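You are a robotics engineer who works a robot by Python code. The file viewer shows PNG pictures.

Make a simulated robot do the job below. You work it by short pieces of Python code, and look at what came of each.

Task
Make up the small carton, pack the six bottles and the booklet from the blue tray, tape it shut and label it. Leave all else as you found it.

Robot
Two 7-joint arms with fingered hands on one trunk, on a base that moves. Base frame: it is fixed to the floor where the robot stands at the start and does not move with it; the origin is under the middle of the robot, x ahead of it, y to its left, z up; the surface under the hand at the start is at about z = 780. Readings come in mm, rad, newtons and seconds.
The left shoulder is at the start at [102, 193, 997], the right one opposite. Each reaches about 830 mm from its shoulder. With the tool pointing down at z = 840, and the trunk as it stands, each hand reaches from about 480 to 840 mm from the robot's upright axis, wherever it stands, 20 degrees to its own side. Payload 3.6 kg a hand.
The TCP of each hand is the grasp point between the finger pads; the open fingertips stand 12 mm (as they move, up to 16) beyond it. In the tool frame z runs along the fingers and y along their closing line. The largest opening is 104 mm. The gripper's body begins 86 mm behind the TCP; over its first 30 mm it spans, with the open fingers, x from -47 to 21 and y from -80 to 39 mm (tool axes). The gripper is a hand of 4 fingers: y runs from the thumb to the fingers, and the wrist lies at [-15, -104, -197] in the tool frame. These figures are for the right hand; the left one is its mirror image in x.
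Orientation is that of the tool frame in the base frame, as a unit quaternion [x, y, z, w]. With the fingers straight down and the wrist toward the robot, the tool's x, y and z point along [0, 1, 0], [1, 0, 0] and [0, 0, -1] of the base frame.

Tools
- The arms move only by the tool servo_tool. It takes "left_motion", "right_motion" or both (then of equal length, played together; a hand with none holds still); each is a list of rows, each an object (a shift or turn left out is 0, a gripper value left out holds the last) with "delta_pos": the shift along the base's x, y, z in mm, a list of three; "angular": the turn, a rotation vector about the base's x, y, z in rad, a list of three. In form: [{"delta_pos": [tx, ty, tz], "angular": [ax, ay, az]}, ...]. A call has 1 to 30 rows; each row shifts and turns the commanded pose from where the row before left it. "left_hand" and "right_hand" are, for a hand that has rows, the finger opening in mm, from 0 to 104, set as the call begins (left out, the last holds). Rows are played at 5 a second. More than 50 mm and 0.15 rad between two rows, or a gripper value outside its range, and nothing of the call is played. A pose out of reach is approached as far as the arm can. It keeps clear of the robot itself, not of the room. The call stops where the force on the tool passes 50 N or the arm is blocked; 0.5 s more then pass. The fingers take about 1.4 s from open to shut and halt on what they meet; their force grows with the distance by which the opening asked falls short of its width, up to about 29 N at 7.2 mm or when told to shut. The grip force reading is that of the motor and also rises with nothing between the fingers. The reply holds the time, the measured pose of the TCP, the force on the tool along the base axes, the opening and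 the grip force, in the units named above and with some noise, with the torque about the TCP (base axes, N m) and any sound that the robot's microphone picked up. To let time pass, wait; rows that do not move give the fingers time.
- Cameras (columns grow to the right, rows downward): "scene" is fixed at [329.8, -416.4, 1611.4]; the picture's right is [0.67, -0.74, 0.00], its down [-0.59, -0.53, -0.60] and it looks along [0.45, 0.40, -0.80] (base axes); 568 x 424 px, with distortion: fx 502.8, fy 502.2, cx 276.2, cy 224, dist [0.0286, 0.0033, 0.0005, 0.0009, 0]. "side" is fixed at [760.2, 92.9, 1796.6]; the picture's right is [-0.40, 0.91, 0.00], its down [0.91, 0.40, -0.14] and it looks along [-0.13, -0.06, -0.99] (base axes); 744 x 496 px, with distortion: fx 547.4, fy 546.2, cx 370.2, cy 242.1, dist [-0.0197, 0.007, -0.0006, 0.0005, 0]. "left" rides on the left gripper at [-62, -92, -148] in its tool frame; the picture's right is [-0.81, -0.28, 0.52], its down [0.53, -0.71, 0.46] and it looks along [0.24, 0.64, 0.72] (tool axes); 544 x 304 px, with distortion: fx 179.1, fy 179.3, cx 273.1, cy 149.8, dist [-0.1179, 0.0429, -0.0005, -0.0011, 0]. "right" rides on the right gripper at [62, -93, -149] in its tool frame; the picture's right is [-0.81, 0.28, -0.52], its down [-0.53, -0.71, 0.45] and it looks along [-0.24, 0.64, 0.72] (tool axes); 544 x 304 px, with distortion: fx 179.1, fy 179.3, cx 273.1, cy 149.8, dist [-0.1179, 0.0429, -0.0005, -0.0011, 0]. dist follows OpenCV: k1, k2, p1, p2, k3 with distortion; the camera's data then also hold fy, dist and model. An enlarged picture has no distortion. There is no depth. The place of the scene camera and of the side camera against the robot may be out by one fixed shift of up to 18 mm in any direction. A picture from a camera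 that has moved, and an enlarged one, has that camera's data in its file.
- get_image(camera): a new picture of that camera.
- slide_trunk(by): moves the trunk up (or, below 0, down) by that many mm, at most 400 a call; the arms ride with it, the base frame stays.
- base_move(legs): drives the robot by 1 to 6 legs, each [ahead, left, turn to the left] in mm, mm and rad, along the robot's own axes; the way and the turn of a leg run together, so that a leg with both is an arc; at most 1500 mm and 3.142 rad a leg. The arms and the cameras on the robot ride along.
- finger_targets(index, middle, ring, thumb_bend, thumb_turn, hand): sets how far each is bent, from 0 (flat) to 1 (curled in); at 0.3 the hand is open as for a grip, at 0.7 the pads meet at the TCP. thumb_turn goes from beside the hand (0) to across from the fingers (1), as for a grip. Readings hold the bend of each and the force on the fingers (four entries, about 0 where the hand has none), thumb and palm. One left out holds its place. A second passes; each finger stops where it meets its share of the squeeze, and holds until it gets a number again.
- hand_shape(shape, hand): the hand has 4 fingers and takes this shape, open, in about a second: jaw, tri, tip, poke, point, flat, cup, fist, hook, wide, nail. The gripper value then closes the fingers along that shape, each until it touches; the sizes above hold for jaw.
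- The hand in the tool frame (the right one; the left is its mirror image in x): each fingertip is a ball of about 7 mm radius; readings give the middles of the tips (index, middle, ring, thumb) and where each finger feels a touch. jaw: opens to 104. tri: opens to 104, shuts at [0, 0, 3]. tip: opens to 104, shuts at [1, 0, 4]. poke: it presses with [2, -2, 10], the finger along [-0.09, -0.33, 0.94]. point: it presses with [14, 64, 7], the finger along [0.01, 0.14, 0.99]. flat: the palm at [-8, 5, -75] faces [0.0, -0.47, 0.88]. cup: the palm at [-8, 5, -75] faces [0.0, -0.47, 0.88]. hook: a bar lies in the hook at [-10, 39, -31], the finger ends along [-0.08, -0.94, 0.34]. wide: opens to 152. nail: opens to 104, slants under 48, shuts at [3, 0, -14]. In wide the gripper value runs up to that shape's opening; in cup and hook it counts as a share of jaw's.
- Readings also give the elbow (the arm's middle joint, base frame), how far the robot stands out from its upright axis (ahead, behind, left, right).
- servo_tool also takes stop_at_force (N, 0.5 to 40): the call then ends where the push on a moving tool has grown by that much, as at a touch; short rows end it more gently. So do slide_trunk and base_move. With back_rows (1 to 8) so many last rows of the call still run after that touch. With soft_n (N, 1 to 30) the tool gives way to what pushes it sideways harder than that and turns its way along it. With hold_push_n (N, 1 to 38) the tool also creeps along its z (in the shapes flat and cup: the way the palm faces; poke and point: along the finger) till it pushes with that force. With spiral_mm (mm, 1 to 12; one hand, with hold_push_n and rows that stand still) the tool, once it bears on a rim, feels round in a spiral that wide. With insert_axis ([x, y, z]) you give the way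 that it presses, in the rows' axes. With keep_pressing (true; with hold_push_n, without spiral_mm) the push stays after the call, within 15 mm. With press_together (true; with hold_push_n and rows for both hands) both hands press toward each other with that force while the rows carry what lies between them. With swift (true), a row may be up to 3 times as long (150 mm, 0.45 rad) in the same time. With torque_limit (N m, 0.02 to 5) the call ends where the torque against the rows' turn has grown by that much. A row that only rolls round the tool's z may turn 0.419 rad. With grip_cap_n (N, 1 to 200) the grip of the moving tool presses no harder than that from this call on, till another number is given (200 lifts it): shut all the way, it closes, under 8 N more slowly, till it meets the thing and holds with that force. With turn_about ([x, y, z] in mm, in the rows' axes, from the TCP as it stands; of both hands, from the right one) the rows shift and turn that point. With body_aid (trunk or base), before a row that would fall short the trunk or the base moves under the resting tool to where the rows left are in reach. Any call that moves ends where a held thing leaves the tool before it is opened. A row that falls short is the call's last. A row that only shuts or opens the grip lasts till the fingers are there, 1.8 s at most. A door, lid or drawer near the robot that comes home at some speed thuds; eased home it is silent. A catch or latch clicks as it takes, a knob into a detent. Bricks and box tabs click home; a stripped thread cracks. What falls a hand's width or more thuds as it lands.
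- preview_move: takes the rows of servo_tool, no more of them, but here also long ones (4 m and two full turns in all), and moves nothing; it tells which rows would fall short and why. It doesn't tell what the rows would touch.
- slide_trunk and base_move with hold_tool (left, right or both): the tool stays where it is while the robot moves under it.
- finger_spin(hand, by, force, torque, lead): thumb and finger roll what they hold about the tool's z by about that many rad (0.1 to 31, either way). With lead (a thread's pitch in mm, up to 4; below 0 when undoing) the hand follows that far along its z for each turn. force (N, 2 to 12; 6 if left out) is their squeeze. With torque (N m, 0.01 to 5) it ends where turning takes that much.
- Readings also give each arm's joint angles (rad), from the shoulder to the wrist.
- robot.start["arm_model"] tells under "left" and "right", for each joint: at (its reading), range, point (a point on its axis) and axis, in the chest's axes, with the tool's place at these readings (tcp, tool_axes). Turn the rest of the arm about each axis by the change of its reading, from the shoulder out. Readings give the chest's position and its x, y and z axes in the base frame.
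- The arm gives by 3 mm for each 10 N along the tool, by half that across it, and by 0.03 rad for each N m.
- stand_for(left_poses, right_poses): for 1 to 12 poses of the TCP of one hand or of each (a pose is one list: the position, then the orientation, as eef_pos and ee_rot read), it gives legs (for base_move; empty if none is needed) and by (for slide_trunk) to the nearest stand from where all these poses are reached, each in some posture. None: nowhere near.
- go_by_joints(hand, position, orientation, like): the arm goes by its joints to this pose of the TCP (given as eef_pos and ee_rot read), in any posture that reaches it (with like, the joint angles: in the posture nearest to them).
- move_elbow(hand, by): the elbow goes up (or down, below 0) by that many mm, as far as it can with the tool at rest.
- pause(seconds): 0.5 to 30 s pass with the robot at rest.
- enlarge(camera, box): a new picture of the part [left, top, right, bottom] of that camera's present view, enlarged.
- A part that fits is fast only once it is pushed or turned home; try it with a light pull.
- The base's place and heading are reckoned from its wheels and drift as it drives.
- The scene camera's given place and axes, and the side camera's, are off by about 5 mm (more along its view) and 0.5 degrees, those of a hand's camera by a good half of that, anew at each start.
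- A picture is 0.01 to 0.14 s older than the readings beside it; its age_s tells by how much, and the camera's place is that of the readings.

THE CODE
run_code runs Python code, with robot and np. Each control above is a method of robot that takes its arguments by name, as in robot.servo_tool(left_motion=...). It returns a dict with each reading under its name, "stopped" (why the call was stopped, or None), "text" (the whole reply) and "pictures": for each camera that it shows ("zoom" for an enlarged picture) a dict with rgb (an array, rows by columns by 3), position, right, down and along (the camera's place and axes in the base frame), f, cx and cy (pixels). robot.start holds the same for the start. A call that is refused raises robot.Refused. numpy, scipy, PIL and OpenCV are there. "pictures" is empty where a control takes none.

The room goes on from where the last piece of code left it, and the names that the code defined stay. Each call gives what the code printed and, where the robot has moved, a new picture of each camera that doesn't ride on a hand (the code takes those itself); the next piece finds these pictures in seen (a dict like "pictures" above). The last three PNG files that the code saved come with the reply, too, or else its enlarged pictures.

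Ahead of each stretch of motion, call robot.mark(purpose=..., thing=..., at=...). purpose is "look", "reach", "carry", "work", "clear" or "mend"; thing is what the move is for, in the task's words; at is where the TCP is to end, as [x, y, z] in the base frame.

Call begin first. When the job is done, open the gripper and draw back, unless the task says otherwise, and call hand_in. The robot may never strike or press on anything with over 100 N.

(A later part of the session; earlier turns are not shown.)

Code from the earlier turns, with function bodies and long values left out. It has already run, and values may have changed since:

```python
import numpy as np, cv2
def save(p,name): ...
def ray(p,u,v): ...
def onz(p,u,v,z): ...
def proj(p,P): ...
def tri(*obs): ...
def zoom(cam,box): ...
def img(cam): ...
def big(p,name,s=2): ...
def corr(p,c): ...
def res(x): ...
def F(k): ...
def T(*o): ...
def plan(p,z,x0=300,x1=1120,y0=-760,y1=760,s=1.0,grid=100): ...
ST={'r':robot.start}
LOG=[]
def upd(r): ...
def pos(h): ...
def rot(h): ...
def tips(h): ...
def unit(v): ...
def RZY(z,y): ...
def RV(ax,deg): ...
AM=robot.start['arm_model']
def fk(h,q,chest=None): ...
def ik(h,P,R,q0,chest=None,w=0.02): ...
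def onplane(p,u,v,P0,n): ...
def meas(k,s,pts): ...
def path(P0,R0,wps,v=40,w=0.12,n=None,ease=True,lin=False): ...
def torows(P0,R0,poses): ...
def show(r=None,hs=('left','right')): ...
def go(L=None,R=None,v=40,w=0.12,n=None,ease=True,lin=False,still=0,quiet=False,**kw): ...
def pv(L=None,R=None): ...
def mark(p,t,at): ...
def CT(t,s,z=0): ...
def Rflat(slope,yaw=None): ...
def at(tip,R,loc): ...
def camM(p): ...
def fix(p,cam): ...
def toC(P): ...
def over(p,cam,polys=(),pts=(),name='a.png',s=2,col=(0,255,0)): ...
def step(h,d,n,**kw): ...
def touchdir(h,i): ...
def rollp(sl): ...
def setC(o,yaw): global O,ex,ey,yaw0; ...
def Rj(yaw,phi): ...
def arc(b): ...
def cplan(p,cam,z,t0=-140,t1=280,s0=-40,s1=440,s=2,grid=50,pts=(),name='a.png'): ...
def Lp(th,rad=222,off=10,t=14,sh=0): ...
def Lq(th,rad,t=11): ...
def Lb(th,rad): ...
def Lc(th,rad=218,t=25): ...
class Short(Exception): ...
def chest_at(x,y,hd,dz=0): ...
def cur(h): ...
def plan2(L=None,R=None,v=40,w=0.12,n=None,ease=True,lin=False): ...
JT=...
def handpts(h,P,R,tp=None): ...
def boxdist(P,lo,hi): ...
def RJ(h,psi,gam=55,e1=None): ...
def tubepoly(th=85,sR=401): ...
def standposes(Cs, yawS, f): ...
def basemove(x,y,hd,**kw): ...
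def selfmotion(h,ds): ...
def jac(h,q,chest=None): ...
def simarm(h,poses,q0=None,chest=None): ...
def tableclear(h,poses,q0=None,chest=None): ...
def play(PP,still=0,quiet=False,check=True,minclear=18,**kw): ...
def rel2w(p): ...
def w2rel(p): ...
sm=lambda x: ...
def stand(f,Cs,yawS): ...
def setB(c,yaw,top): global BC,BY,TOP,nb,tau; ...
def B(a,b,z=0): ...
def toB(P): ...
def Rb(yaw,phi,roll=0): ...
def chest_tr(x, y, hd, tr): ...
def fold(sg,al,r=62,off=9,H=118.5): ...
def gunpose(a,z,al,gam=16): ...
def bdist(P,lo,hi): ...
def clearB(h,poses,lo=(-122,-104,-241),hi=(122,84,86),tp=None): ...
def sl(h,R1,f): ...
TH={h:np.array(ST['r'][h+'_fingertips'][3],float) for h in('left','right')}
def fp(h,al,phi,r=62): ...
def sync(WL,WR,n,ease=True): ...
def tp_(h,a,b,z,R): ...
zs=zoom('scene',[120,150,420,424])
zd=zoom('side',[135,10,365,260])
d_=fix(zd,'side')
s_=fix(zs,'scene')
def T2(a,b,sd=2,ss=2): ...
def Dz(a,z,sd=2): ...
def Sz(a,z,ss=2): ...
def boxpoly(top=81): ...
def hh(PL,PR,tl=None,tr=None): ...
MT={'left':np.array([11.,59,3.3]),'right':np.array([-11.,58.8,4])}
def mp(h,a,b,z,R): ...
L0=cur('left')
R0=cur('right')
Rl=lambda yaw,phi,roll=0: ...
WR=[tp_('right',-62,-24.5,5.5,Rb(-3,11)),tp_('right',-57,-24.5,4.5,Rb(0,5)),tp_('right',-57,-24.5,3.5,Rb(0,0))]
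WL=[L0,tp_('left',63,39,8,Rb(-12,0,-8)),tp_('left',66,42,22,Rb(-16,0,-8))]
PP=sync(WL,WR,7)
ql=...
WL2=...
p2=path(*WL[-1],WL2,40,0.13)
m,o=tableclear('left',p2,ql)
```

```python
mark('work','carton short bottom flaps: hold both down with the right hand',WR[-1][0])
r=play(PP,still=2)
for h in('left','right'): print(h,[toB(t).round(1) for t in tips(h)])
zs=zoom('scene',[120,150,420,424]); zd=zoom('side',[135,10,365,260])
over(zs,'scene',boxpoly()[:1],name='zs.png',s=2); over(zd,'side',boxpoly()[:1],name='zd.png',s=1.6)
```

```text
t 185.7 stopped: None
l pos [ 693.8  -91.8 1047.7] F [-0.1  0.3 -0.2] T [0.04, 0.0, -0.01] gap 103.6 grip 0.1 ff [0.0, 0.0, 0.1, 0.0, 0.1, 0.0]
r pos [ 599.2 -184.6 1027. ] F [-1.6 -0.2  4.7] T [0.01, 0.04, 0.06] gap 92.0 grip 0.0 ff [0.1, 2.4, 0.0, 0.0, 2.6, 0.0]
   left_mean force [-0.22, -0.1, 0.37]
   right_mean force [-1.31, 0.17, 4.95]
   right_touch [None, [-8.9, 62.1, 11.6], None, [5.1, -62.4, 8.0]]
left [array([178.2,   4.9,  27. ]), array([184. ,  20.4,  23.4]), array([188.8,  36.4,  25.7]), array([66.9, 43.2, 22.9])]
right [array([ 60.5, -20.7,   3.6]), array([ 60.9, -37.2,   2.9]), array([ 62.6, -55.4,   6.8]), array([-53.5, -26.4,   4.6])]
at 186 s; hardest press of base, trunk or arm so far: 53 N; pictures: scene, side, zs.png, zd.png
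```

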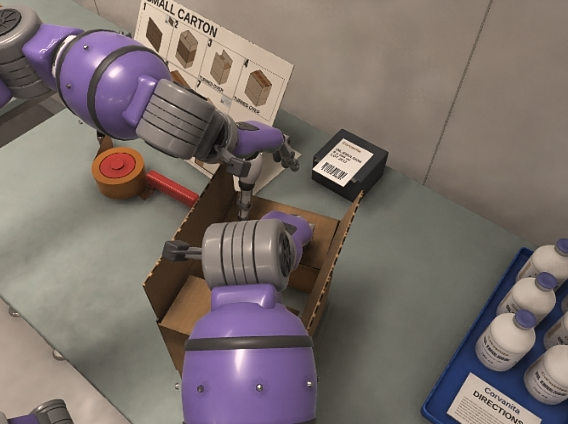

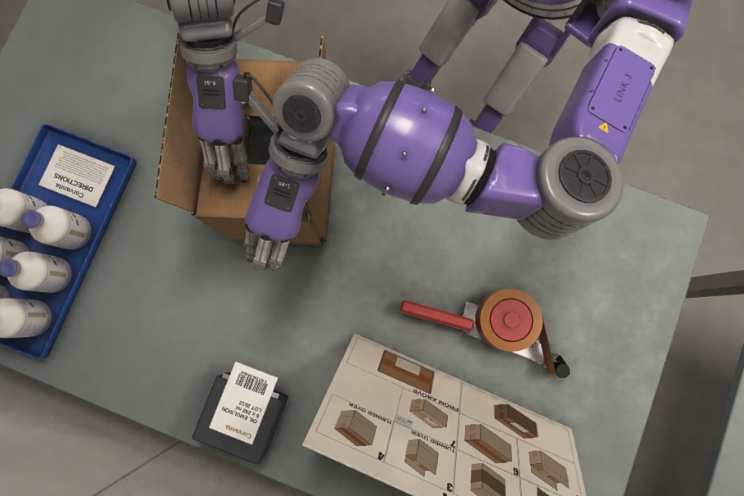

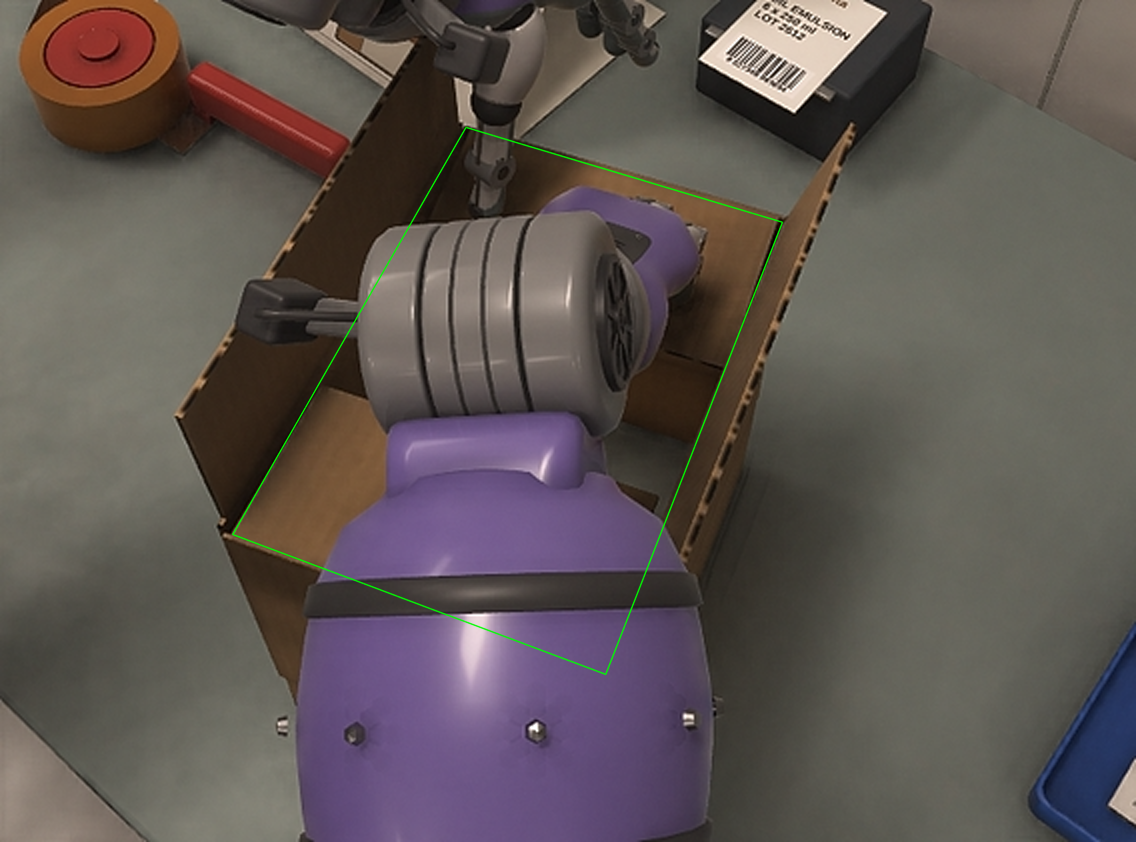

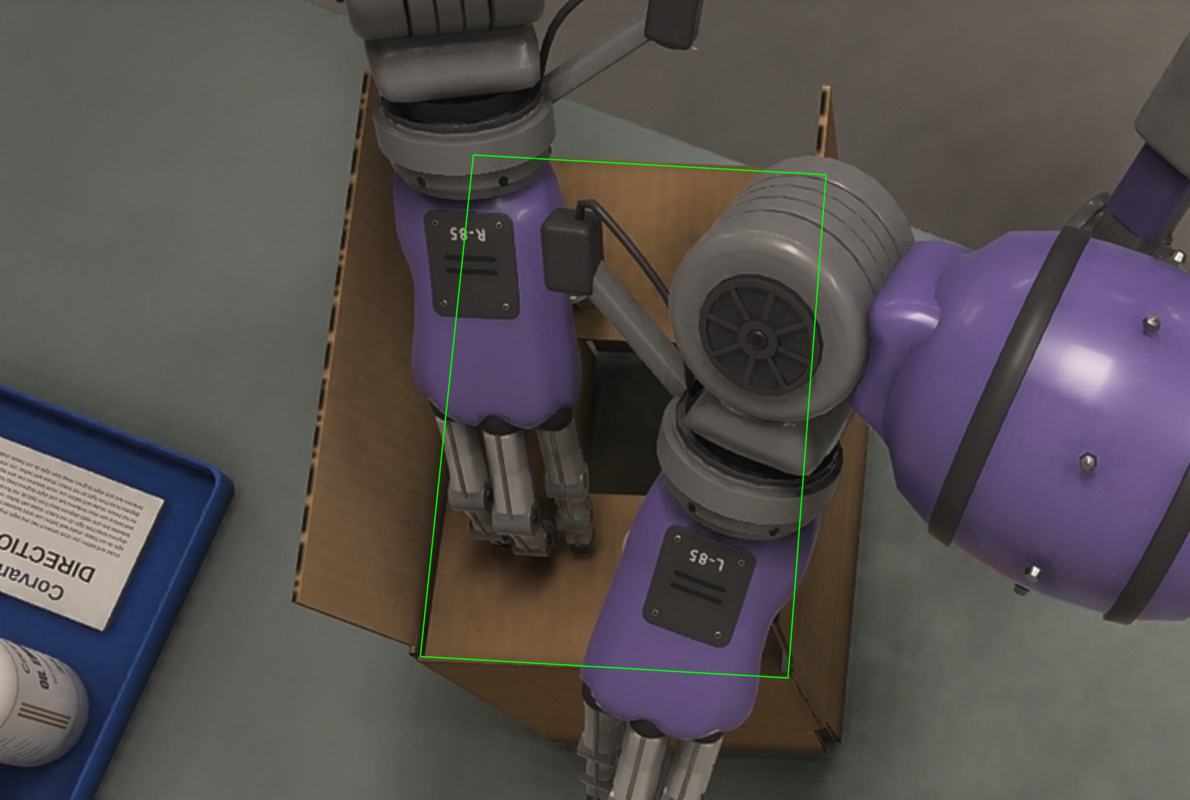

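```python
RL1=Rb(-95,12)
def lf(al,a=-12,r=62,R=None):
    b,z=fold(1,al,r,9.5,82); return mp('left',a,b,z+4,RL1 if R is None else R)
WL2=[tp_('left',66,45,70,Rb(-25,3,-6)),tp_('left',55,80,104,Rb(-45,5,-3)),mp('left',20,108,112,Rb(-78,10)),mp('left',-10,108,88,RL1),mp('left',-12,101,68,RL1)]
p2=path(*cur('left'),WL2,40,0.13)
p3=[lf(al) for al in(0,10,20,30,40,50)]
m,o=tableclear('left',p2+p3); print(m,[round(q[3],2) for q,_,_ in o], clearB('left',p2,lo=(-116,79,-241),hi=(116,90,86)))
mark('reach','carton left long bottom flap',p2[-1][0])
r=play({'left':p2},quiet=True)
mark('work','carton left long bottom flap: fold in',lf(92)[0])
r=play({'left':p3},still=2); show(r,('right',))
for h in('left','right'): print(h,[toB(t).round(1) for t in tips(h)])
def both(zb=[120,150,420,424],db=[135,10,365,260],polys=None):
    global zs,zd,s_,d_
    zs=zoom('scene',zb); zd=zoom('side',db); d_=fix(zd,'side'); s_=fix(zs,'scene')
    polys=boxpoly()[:1] if polys is None else polys
    over(zs,'scene',polys,name='zs.png',s=2); over(zd,'side',polys,name='zd.png',s=2)
both()
```

```text
316.7236095592109 [np.float64(1.59), np.float64(1.58), np.float64(1.61), np.float64(1.66), np.float64(1.74), np.float64(1.89), np.float64(2.04), np.float64(2.18), np.float64(2.28), np.float64(2.31), np.float64(2.32), np.float64(2.32), np.float64(2.33), np.float64(2.31), np.float64(2.28), np.float64(2.25), np.float64(2.22), np.float64(2.2), np.float64(2.18)] [18, 25, 15, 10, 10, 24, 30, 21, 23, 22, 16, 8, 1]
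t 192.1 stopped: None
l pos [ 535.8  -70.  1064.3] F [-1.9  4.4  2.7] T [-0.13, -0.12, 0.05] gap 103.8 grip 0.1 ff [0.0, 3.2, 1.5, 0.1, 0.1, 0.1]
   left_mean force [-0.57, 4.35, 3.06]
   left_touch [None, [15.4, 65.6, 4.8], [30.7, 64.0, 6.2], None]
   right_mean force [0.74, -2.32, 5.03]
   right_touch [None, [-7.4, 63.0, 12.0], None, [3.8, -62.1, 8.2]]
   left off by [0.1 2.8 1.2] 0.4 deg
t 192.1 stopped: None
r pos [ 600.1 -184.7 1026.9] F [ 1.3 -2.6  4.8] T [-0.04, 0.03, -0.01] gap 91.0 grip 0.1 ff [0.1, 2.7, 0.0, 0.1, 2.6, 0.0]
   left_mean force [-0.57, 4.35, 3.06]
   left_touch [None, [15.4, 65.6, 4.8], [30.7, 64.0, 6.2], None]
   right_mean force [0.74, -2.32, 5.03]
   right_touch [None, [-7.4, 63.0, 12.0], None, [3.8, -62.1, 8.2]]
left [array([-27.5,  45.4,  53.2]), array([-11. ,  43.8,  51.4]), array([ 5.4, 41.6, 56.5]), array([-11.1, 159.5,  29.2])]
right [array([ 61.3, -21.1,   2.9]), array([ 61.7, -37.6,   2.2]), array([ 63.4, -55.8,   6.1]), array([-53.1, -26.2,   5.5])]
at 193 s; hardest press of base, trunk or arm so far: 53 N; pictures: scene, side, zs.png, zd.png
```

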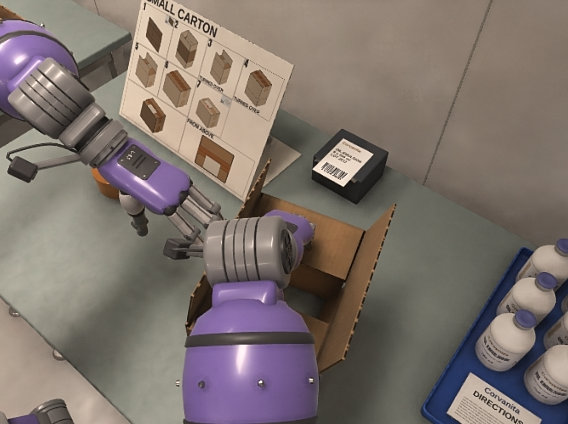

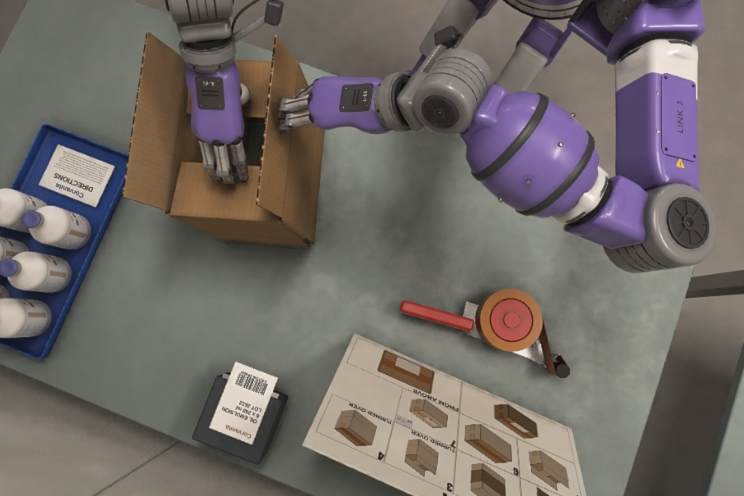

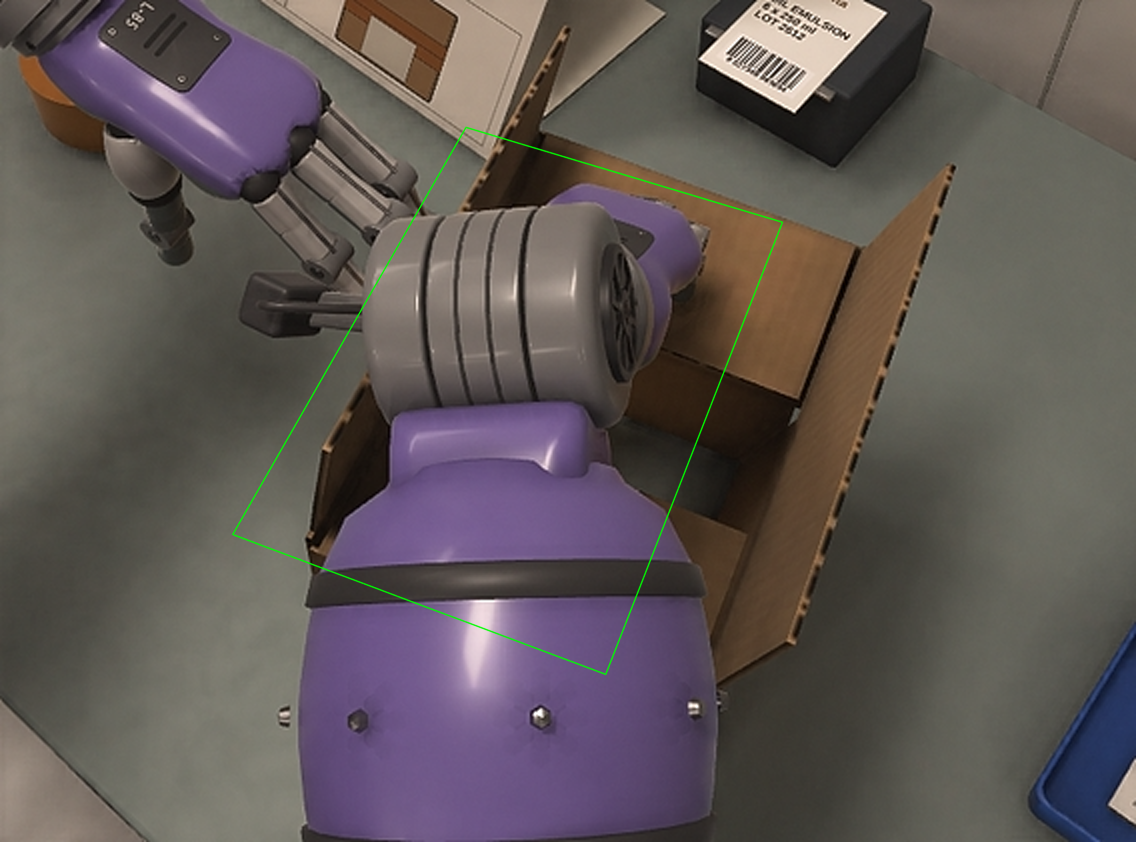

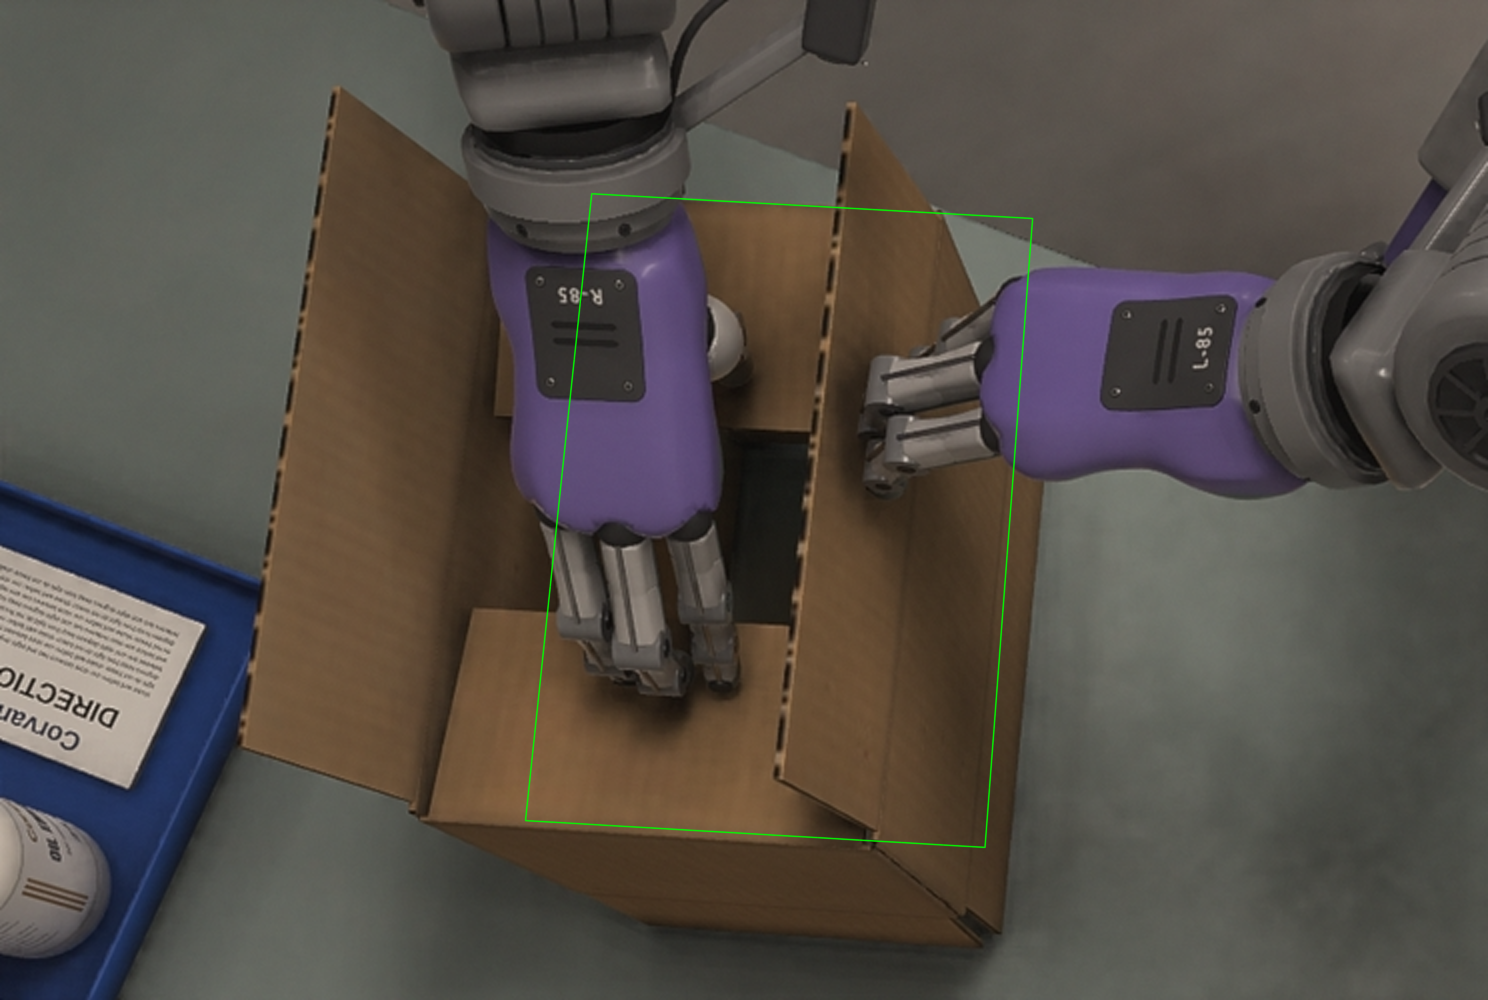

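```python
for n,a,b in[('R long flap far tip',(243,746),(951,167)),('R long flap near tip',(337,90),(793,643)),('far-right crease',(419,816),(861,250)),('far short tip right',(472,608),(800,402)),('L far tip',(780,777),(567,28)),('L near tip',(850,103),(327,448)),('far-left crease',(875,838),(538,133)),('near-left crease',(937,210),(311,543))]:
    X,e=T2(a,b); print(n,X.round(1),np.round(e,1),toB(X).round(1))
for n,X in[('bottom FR',Dz((650,926),780)),('bottom FL short',Dz((982,947),780)),('bottom FL long',Dz((1002,932),780))]: print(n,toB(X).round(1))
for l in LOG[-3:]: print(l['t'],l['left_contact_force'],l['right_contact_force'])
zs2=zoom('scene',[290,250,400,400]); big(zs2,'zs2.png',1.5)
big(img('left'),'l.png',2); big(img('right'),'r.png',2)
```

```text
R long flap far tip [ 745.7 -260.5 1097.7] [0.4 0.4] [ 113.1 -149.6   76.7]
R long flap near tip [ 532.7 -337.  1096.5] [1.1 1.1] [-113.2 -146.6   75.5]
far-right crease [ 740.9 -231.9 1017.5] [0.1 0.1] [ 118.6 -121.1   -3.5]
far short tip right [ 663.1 -256.  1002.7] [0.4 0.4] [  37.3 -116.4  -18.3]
L far tip [ 686.9  -94.2 1113. ] [0.7 0.7] [116.2  26.8  92. ]
L near tip [ 473.7 -170.4 1112.7] [0.6 0.6] [-110.1   30.1   91.7]
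far-left crease [ 684.   -76.9 1031. ] [0.7 0.7] [119.6  44.   10. ]
near-left crease [ 463.6 -155.6 1030.6] [0.9 0.9] [-114.4   47.4    9.6]
bottom FR [ 123.5  -99.9 -241. ]
bottom FL short [ 124.1   55.1 -241. ]
bottom FL long [ 116.6   63.8 -241. ]
185.7 [-0.1, 0.3, -0.2] [-1.6, -0.2, 4.7]
189.7 [-0.2, 0.9, 0.2] [-1.4, 0.0, 5.9]
192.1 [-1.9, 4.4, 2.7] [1.3, -2.6, 4.8]
at 195 s; hardest press of base, trunk or arm so far: 53 N; pictures: zs2.png, l.png, r.png
```

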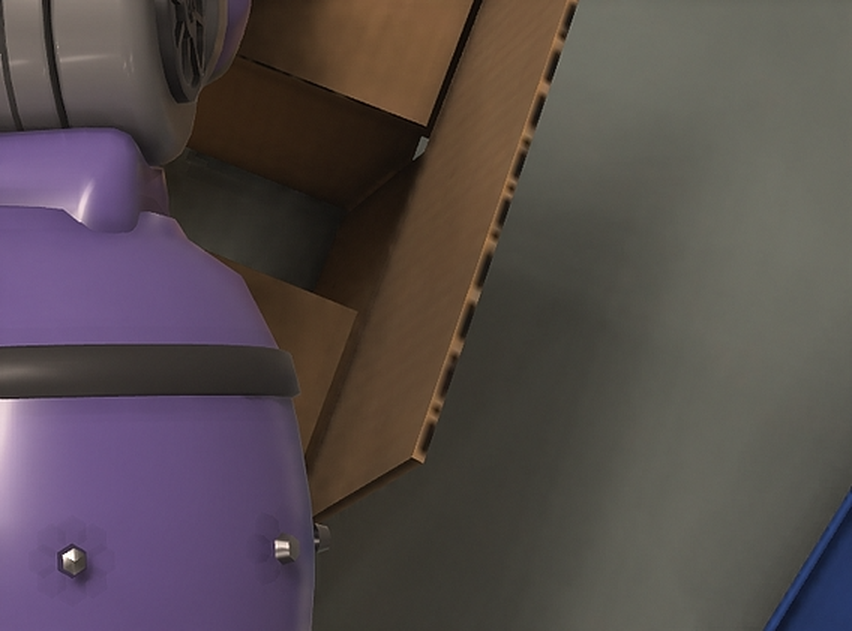

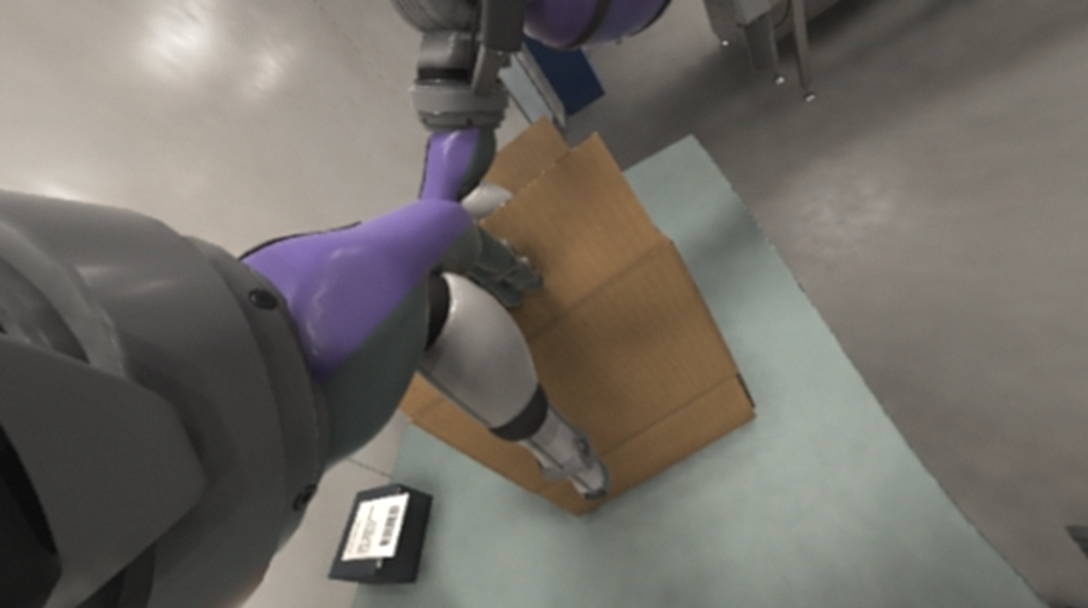

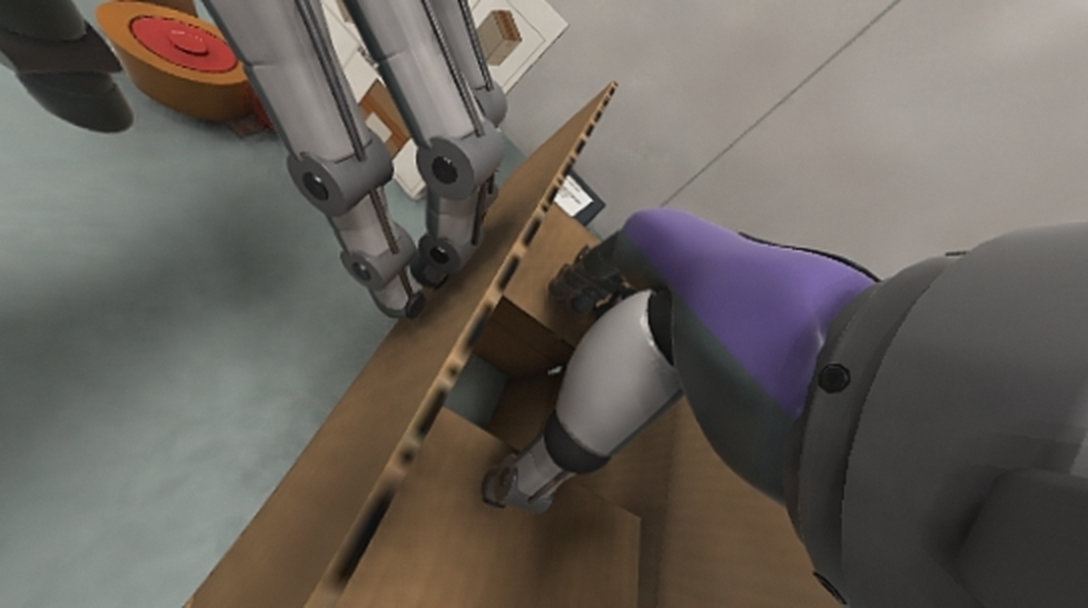

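```python
FT={'left':np.array([9.9,105.8,-20.1]),'right':np.array([-9.9,105.8,-20.1])}
def fp(h,a,b,z,R): return at(B(a,b,z),R,FT[h])
RLF=Rb(-98,28)
hov=fp('left',-2,45,135,RLF)
W=[mp('left',-11,66,58,Rb(-95,14)),mp('left',-9,84,72,Rb(-96,20)),hov]
p=path(*cur('left'),W,22,0.1)
m,o=tableclear('left',p); print(m,[float(round(q[3],2)) for q,_,_ in o],[round(e,1) for _,_,e in o],[toB(P+R.apply(MT['left'])).round() for P,R in p])
mark('mend','carton left long bottom flap: take it by its top edge with the flat hand',hov[0])
r=play({'left':p})
r=upd(robot.hand_shape(shape='flat',hand='left')); show(r)
for h in('left','right'): print(h,[toB(t).round(1) for t in tips(h)])
both()
```

```text
299.0257198711936 [2.22, 2.29, 2.35, 2.33, 2.31] [np.float64(0.1), np.float64(0.0), np.float64(0.0), np.float64(0.0), np.float64(0.0)] [array([-12.,  52.,  53.]), array([-10.,  72.,  61.]), array([-9., 84., 74.]), array([-2., 80., 87.]), array([ 3., 75., 92.])]
t 198.0 stopped: None
l pos [ 541.2  -36.6 1088.7] F [0.1 0.1 0. ] T [-0.03, 0.0, 0.01] gap 103.8 grip 0.1 ff [0.0, 0.0, 0.1, 0.1, 0.0, 0.0]
   right_touch [None, [-6.9, 61.0, 10.5], None, [4.1, -60.4, 8.9]]
t 199.0 stopped: None
l pos [ 540.9  -36.7 1088.7] F [ 0.1 -0.9  0.2] T [0.01, -0.04, -0.02] gap 0.1 grip 0.0 ff [0.0, 0.0, 0.1, 0.0, 0.0, 0.1]
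r pos [ 600.8 -182.1 1027. ] F [-1.   1.9  5. ] T [0.0, -0.01, 0.01] gap 90.3 grip 0.1 ff [0.1, 2.5, 0.0, 0.0, 2.2, 0.1]
   right_touch [None, [-7.7, 60.8, 11.8], None, [4.3, -60.3, 8.8]]
left [array([-20.6,  61.8, 129.6]), array([ -0.8,  46.7, 130.8]), array([ 22.5,  54.6, 125.7]), array([-51. , 113.1, 131.1])]
right [array([ 62.9, -18.6,   3.2]), array([ 62.9, -36.8,   2.1]), array([ 65.1, -53.3,   6.2]), array([-49.9, -26.3,   5.1])]
at 199 s; hardest press of base, trunk or arm so far: 53 N; pictures: scene, side, zs.png, zd.png
```

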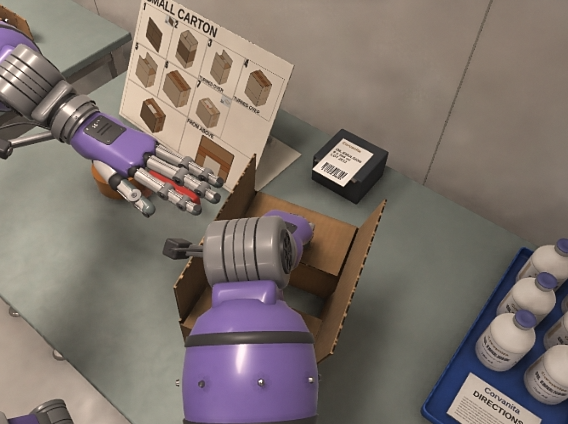

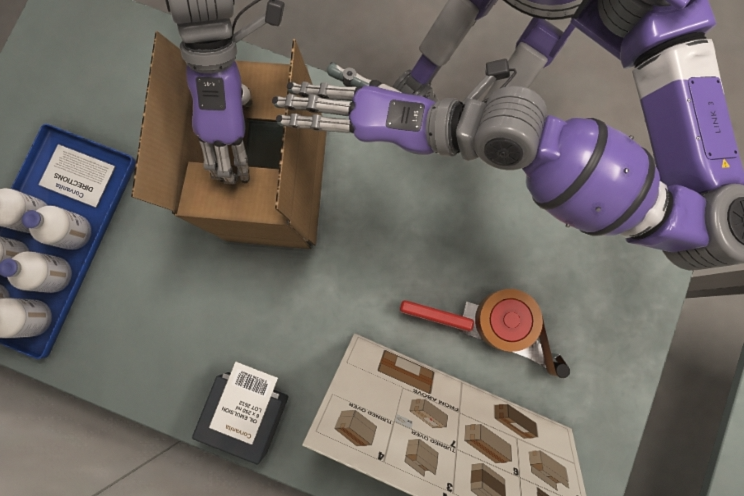

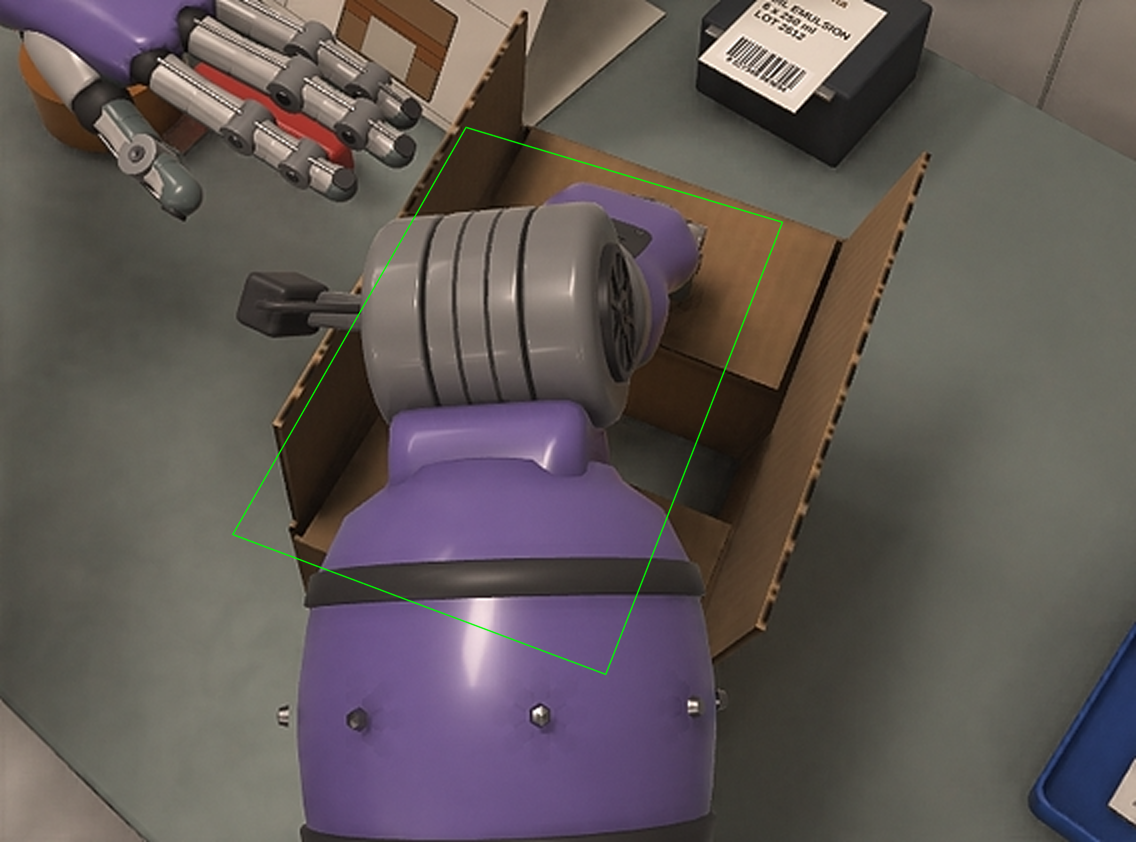

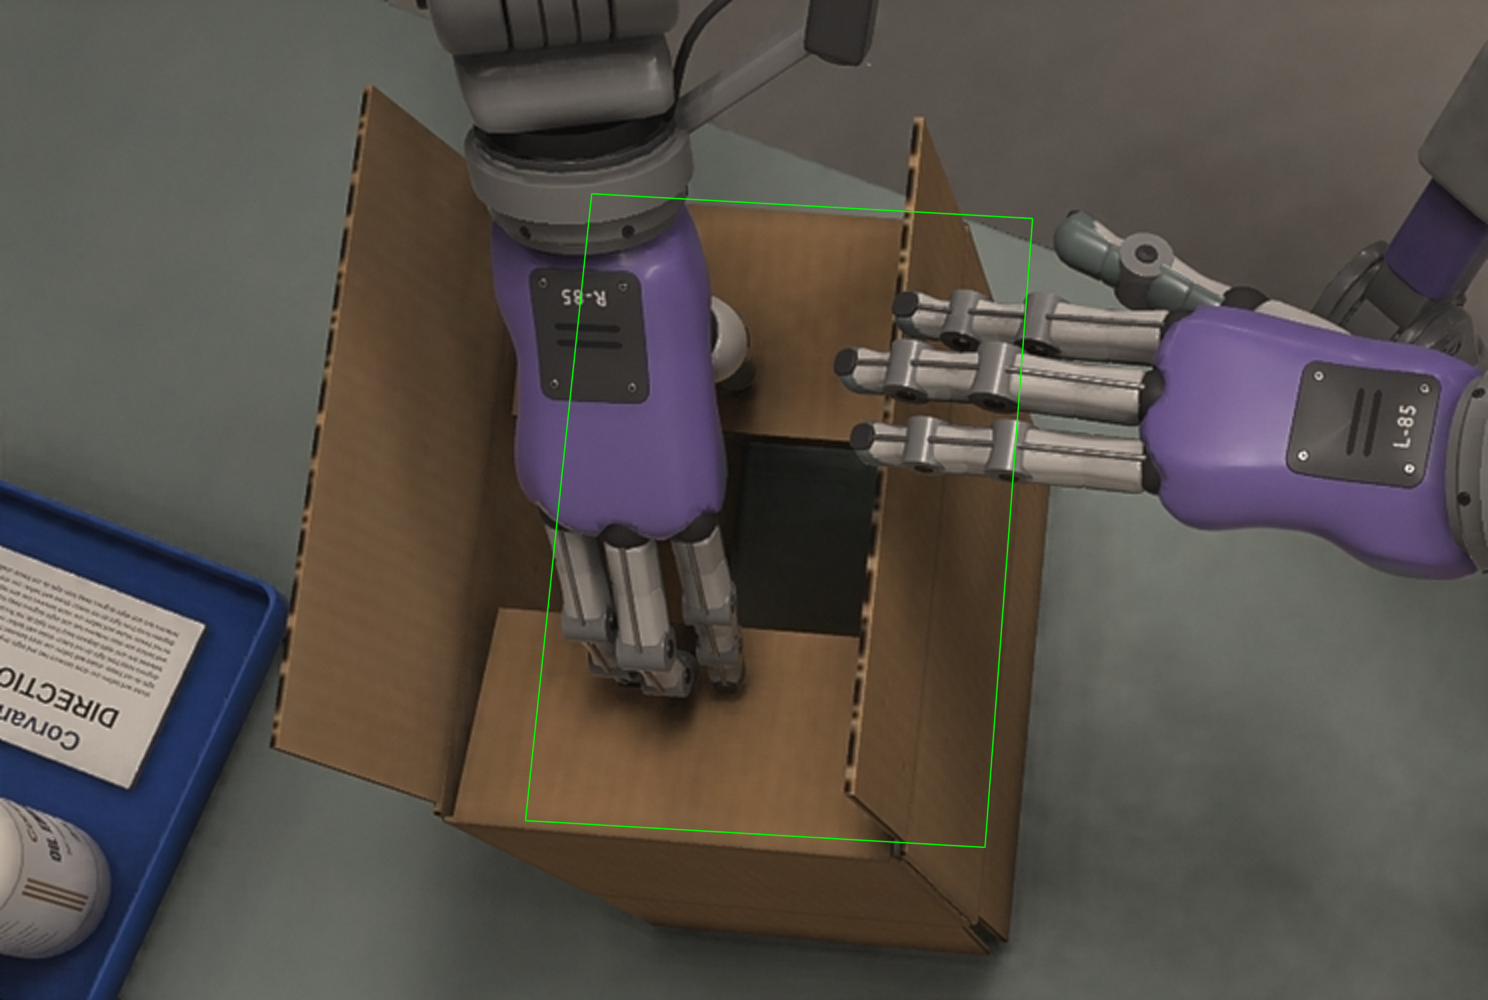

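```python
for n,a,b in[('R long flap far tip',(274,746),(927,155)),('R long flap near tip',(369,88),(763,628)),('far-right crease',(445,817),(840,242)),('far short tip right',(498,608),(778,389)),('L far tip',(850,795),(524,12)),('L near tip',(919,119),(277,424)),('far-left crease',(898,850),(525,128)),('near-left crease',(968,228),(294,527))]:
    X,e=T2(a,b); print(n,X.round(1),np.round(e,1),toB(X).round(1))
for n,X in[('bottom FR',Dz((655,926),780)),('bottom FL short',Dz((990,954),780)),('bottom FL long',Dz((1008,940),780))]: print(n,toB(X).round(1))
print(ST['r']['left_fingertips'],ST['r']['left_bend'])
```

```text
R long flap far tip [ 741.9 -250.1 1100.7] [0.6 0.6] [ 113.2 -138.5   79.7]
R long flap near tip [ 528.9 -326.2 1099.1] [1.5 1.5] [-113.  -135.2   78.1]
far-right crease [ 737.4 -222.4 1019. ] [0.3 0.3] [ 118.6 -111.    -2. ]
far short tip right [ 659.8 -245.5 1006.6] [0.5 0.5] [  37.8 -105.5  -14.4]
L far tip [ 682.9  -72.  1111.1] [0.6 0.6] [120.3  49.   90.1]
L near tip [ 468.8 -148.2 1110.6] [0.8 0.8] [-106.9   52.6   89.6]
far-left crease [ 684.2  -68.2 1027.9] [0.5 0.5] [122.8  52.1   6.9]
near-left crease [ 464.3 -143.5 1027.4] [1.2 1.2] [-109.5   58.6    6.4]
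bottom FR [ 123.3  -97.6 -241. ]
bottom FL short [ 127.2   59.  -241. ]
bottom FL long [ 120.2   66.9 -241. ]
[[-10.9, 92.6, -21.3], [10.8, 104.0, -16.8], [32.8, 92.0, -17.4], [-47.9, 51.8, -44.2]] [0.01, 0.01, 0.05, 0.34, 0.21]
at 199 s; hardest press of base, trunk or arm so far: 53 N; pictures: none, as the robot has not moved
```

```python
FT['left']=np.array([10.8,104.5,-18])
mark('work','carton left long bottom flap: fold in',fp('left',0,15,14,RLF)[0])
p=[fp('left',-1,b,z,RLF) for b,z in[(42,122),(37,110),(35,102),(34.5,98),(34,95),(33.5,92.5),(33,90),(32.5,87.5)]]
r=play({'left':p},still=2,stop_at_force=6); show(r,('right',))
for h in('left','right'): print(h,[toB(t).round(1) for t in tips(h)])
both()
```

```text
t 203.1 stopped: None
l pos [ 547.7  -50.7 1043.6] F [-0.5  0.2  1.5] T [-0.1, -0.04, 0.03] gap 96.0 grip 0.0 ff [0.0, 0.1, 0.9, 0.1, 0.0, 0.0]
   left_mean force [0.28, 0.43, 2.01]
   left_touch [None, None, [32.4, 83.5, -31.1], None]
   right_mean force [0.09, 1.0, 4.73]
   right_touch [None, [-7.9, 61.5, 12.1], None, [3.9, -61.2, 8.7]]
t 203.1 stopped: None
r pos [ 600.6 -182.4 1026.6] F [-0.7  1.2  4.8] T [0.0, -0.03, -0.05] gap 90.8 grip 0.0 ff [0.0, 2.5, 0.1, 0.0, 2.3, 0.0]
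   left_mean force [0.28, 0.43, 2.01]
   left_touch [None, None, [32.4, 83.5, -31.1], None]
   right_mean force [0.09, 1.0, 4.73]
   right_touch [None, [-7.9, 61.5, 12.1], None, [3.9, -61.2, 8.7]]
left [array([-20.6,  46.3,  93.8]), array([ 0.7, 30.6, 90.3]), array([23.8, 36.6, 93.3]), array([-41.9,  94.9,  90.9])]
right [array([ 62.6, -19.1,   2.8]), array([ 63.7, -36.1,   1. ]), array([ 64.7, -53.8,   5.8]), array([-50.4, -24.4,   5. ])]
at 204 s; hardest press of base, trunk or arm so far: 53 N; pictures: scene, side, zs.png, zd.png
```

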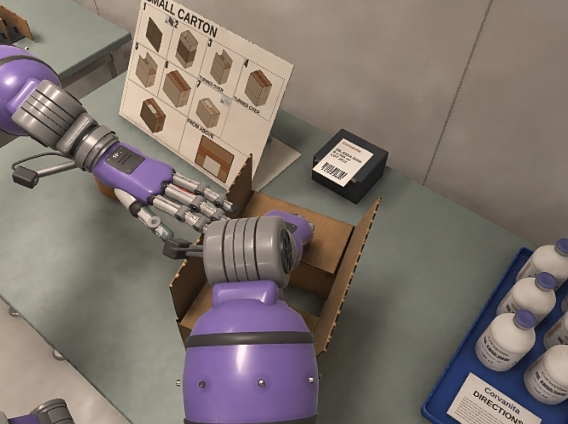

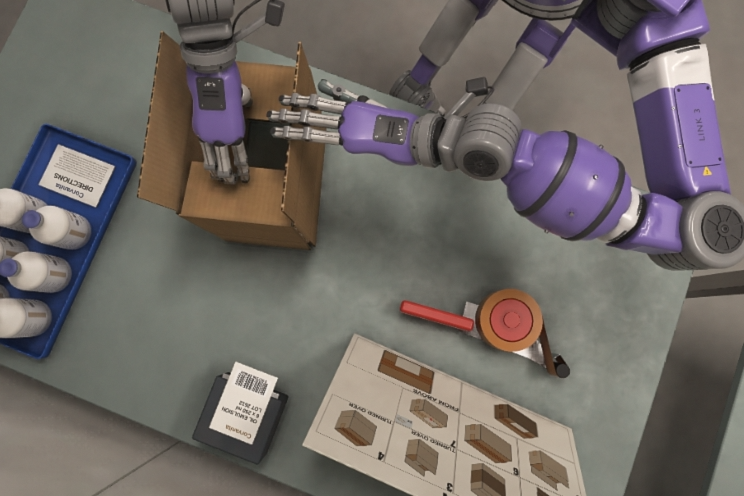

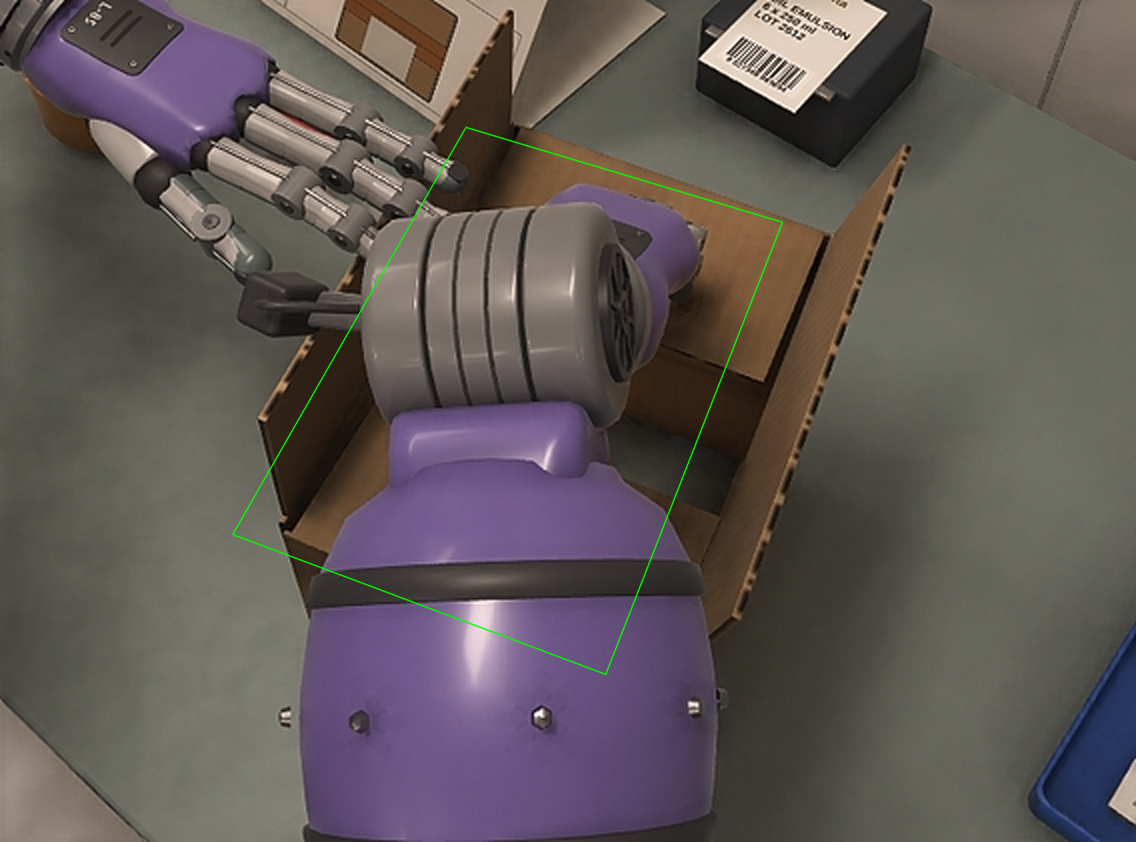

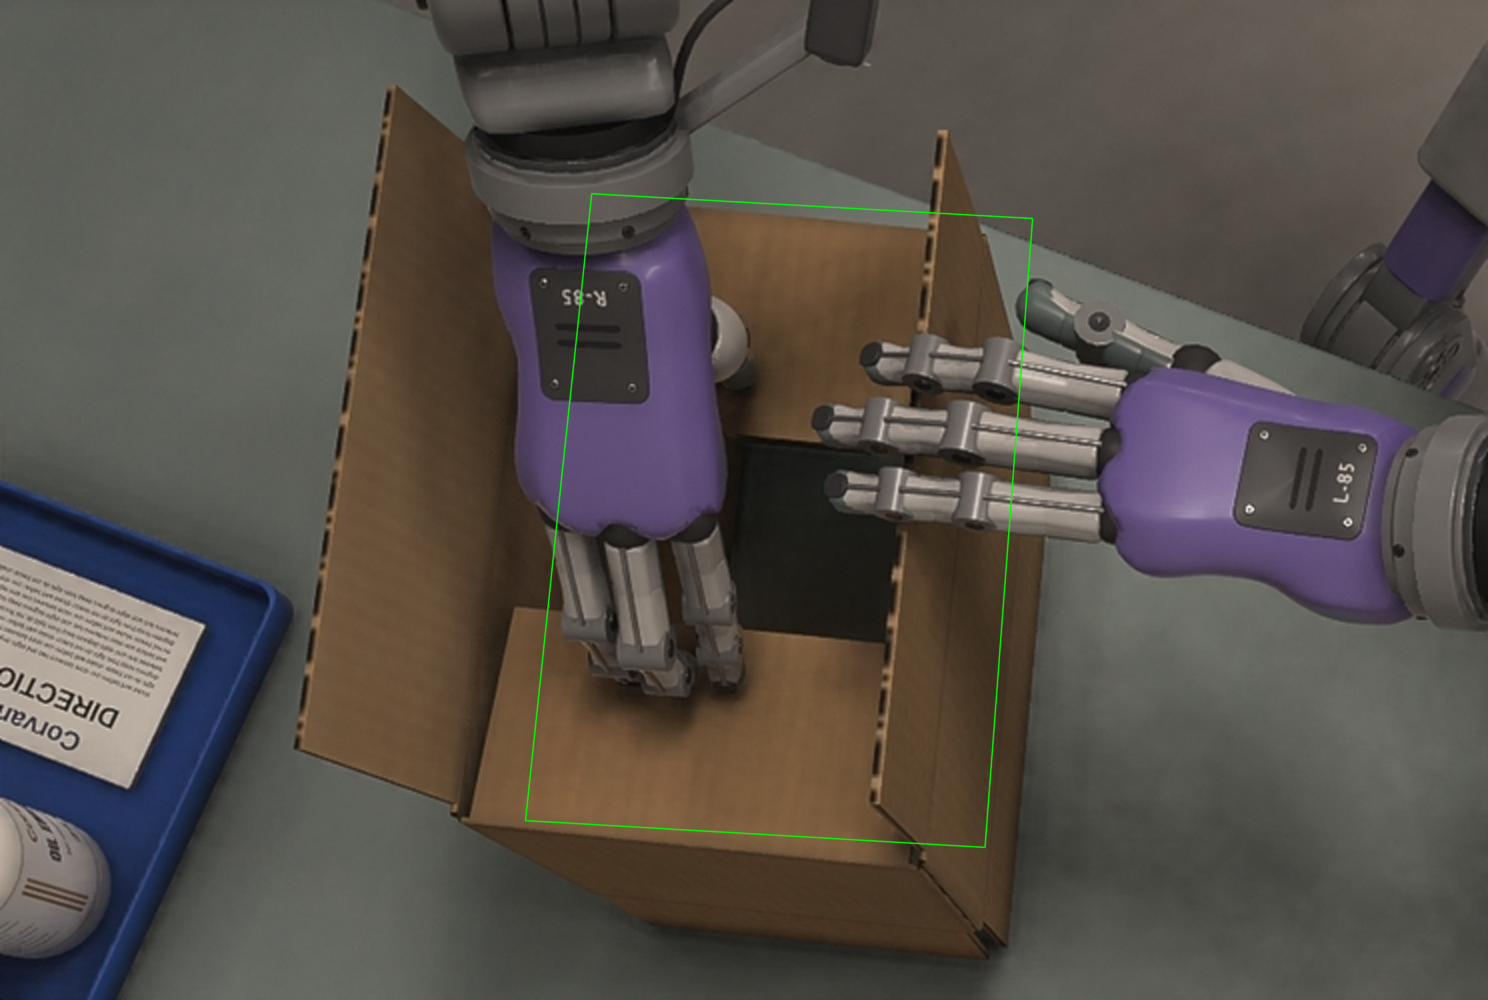

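```python
Pc=cur('right')[0]+cur('right')[1].apply([-5,0,3]); 
def rr(roll): 
    R=Rb(0,0,roll); return at(Pc,R,np.array([-5,0,3.]))
WL=[fp('left',-1,b,z,RLF) for b,z in[(32,84),(31,81),(28,79),(24,78)]]
WR=[rr(a) for a in(3,8,13,16)]
r=play({'left':WL,'right':WR},still=2)
for h in('left','right'): print(h,[toB(t).round(1) for t in tips(h)])
both()
```

```text
t 207.4 stopped: None
l pos [ 551.1  -56.6 1040. ] F [0.2 0.3 9.8] T [-0.66, -0.13, 0.02] gap 0.0 grip 0.1 ff [6.5, 1.3, 3.0, 0.0, 0.1, 0.0]
r pos [ 598.6 -183.3 1029.5] F [-0.2 -0.3  4.3] T [-0.05, 0.02, 0.01] gap 90.8 grip 0.1 ff [0.0, 2.4, 0.1, 0.1, 2.4, 0.0]
   left_mean force [0.55, 0.93, 10.8]
   left_touch [[-12.0, 88.5, -31.6], [10.0, 85.2, -32.4], [31.8, 81.5, -34.0], None]
   right_mean force [0.21, -0.02, 4.76]
   right_touch [None, [-15.4, 61.7, 10.9], None, [-4.3, -60.0, 7.3]]
   left off by [1.7 1.8 6. ] 1.5 deg
left [array([-21.3,  39.8,  90.4]), array([ 0. , 26.2, 87.7]), array([22.6, 32.4, 89.6]), array([-41.4,  90. ,  87.5])]
right [array([ 60.5, -19. ,   7.9]), array([ 61.5, -34.9,   1.7]), array([ 62.4, -53.2,   1.5]), array([-52.6, -24.2,   7.9])]
at 208 s; hardest press of base, trunk or arm so far: 53 N; pictures: scene, side, zs.png, zd.png
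```

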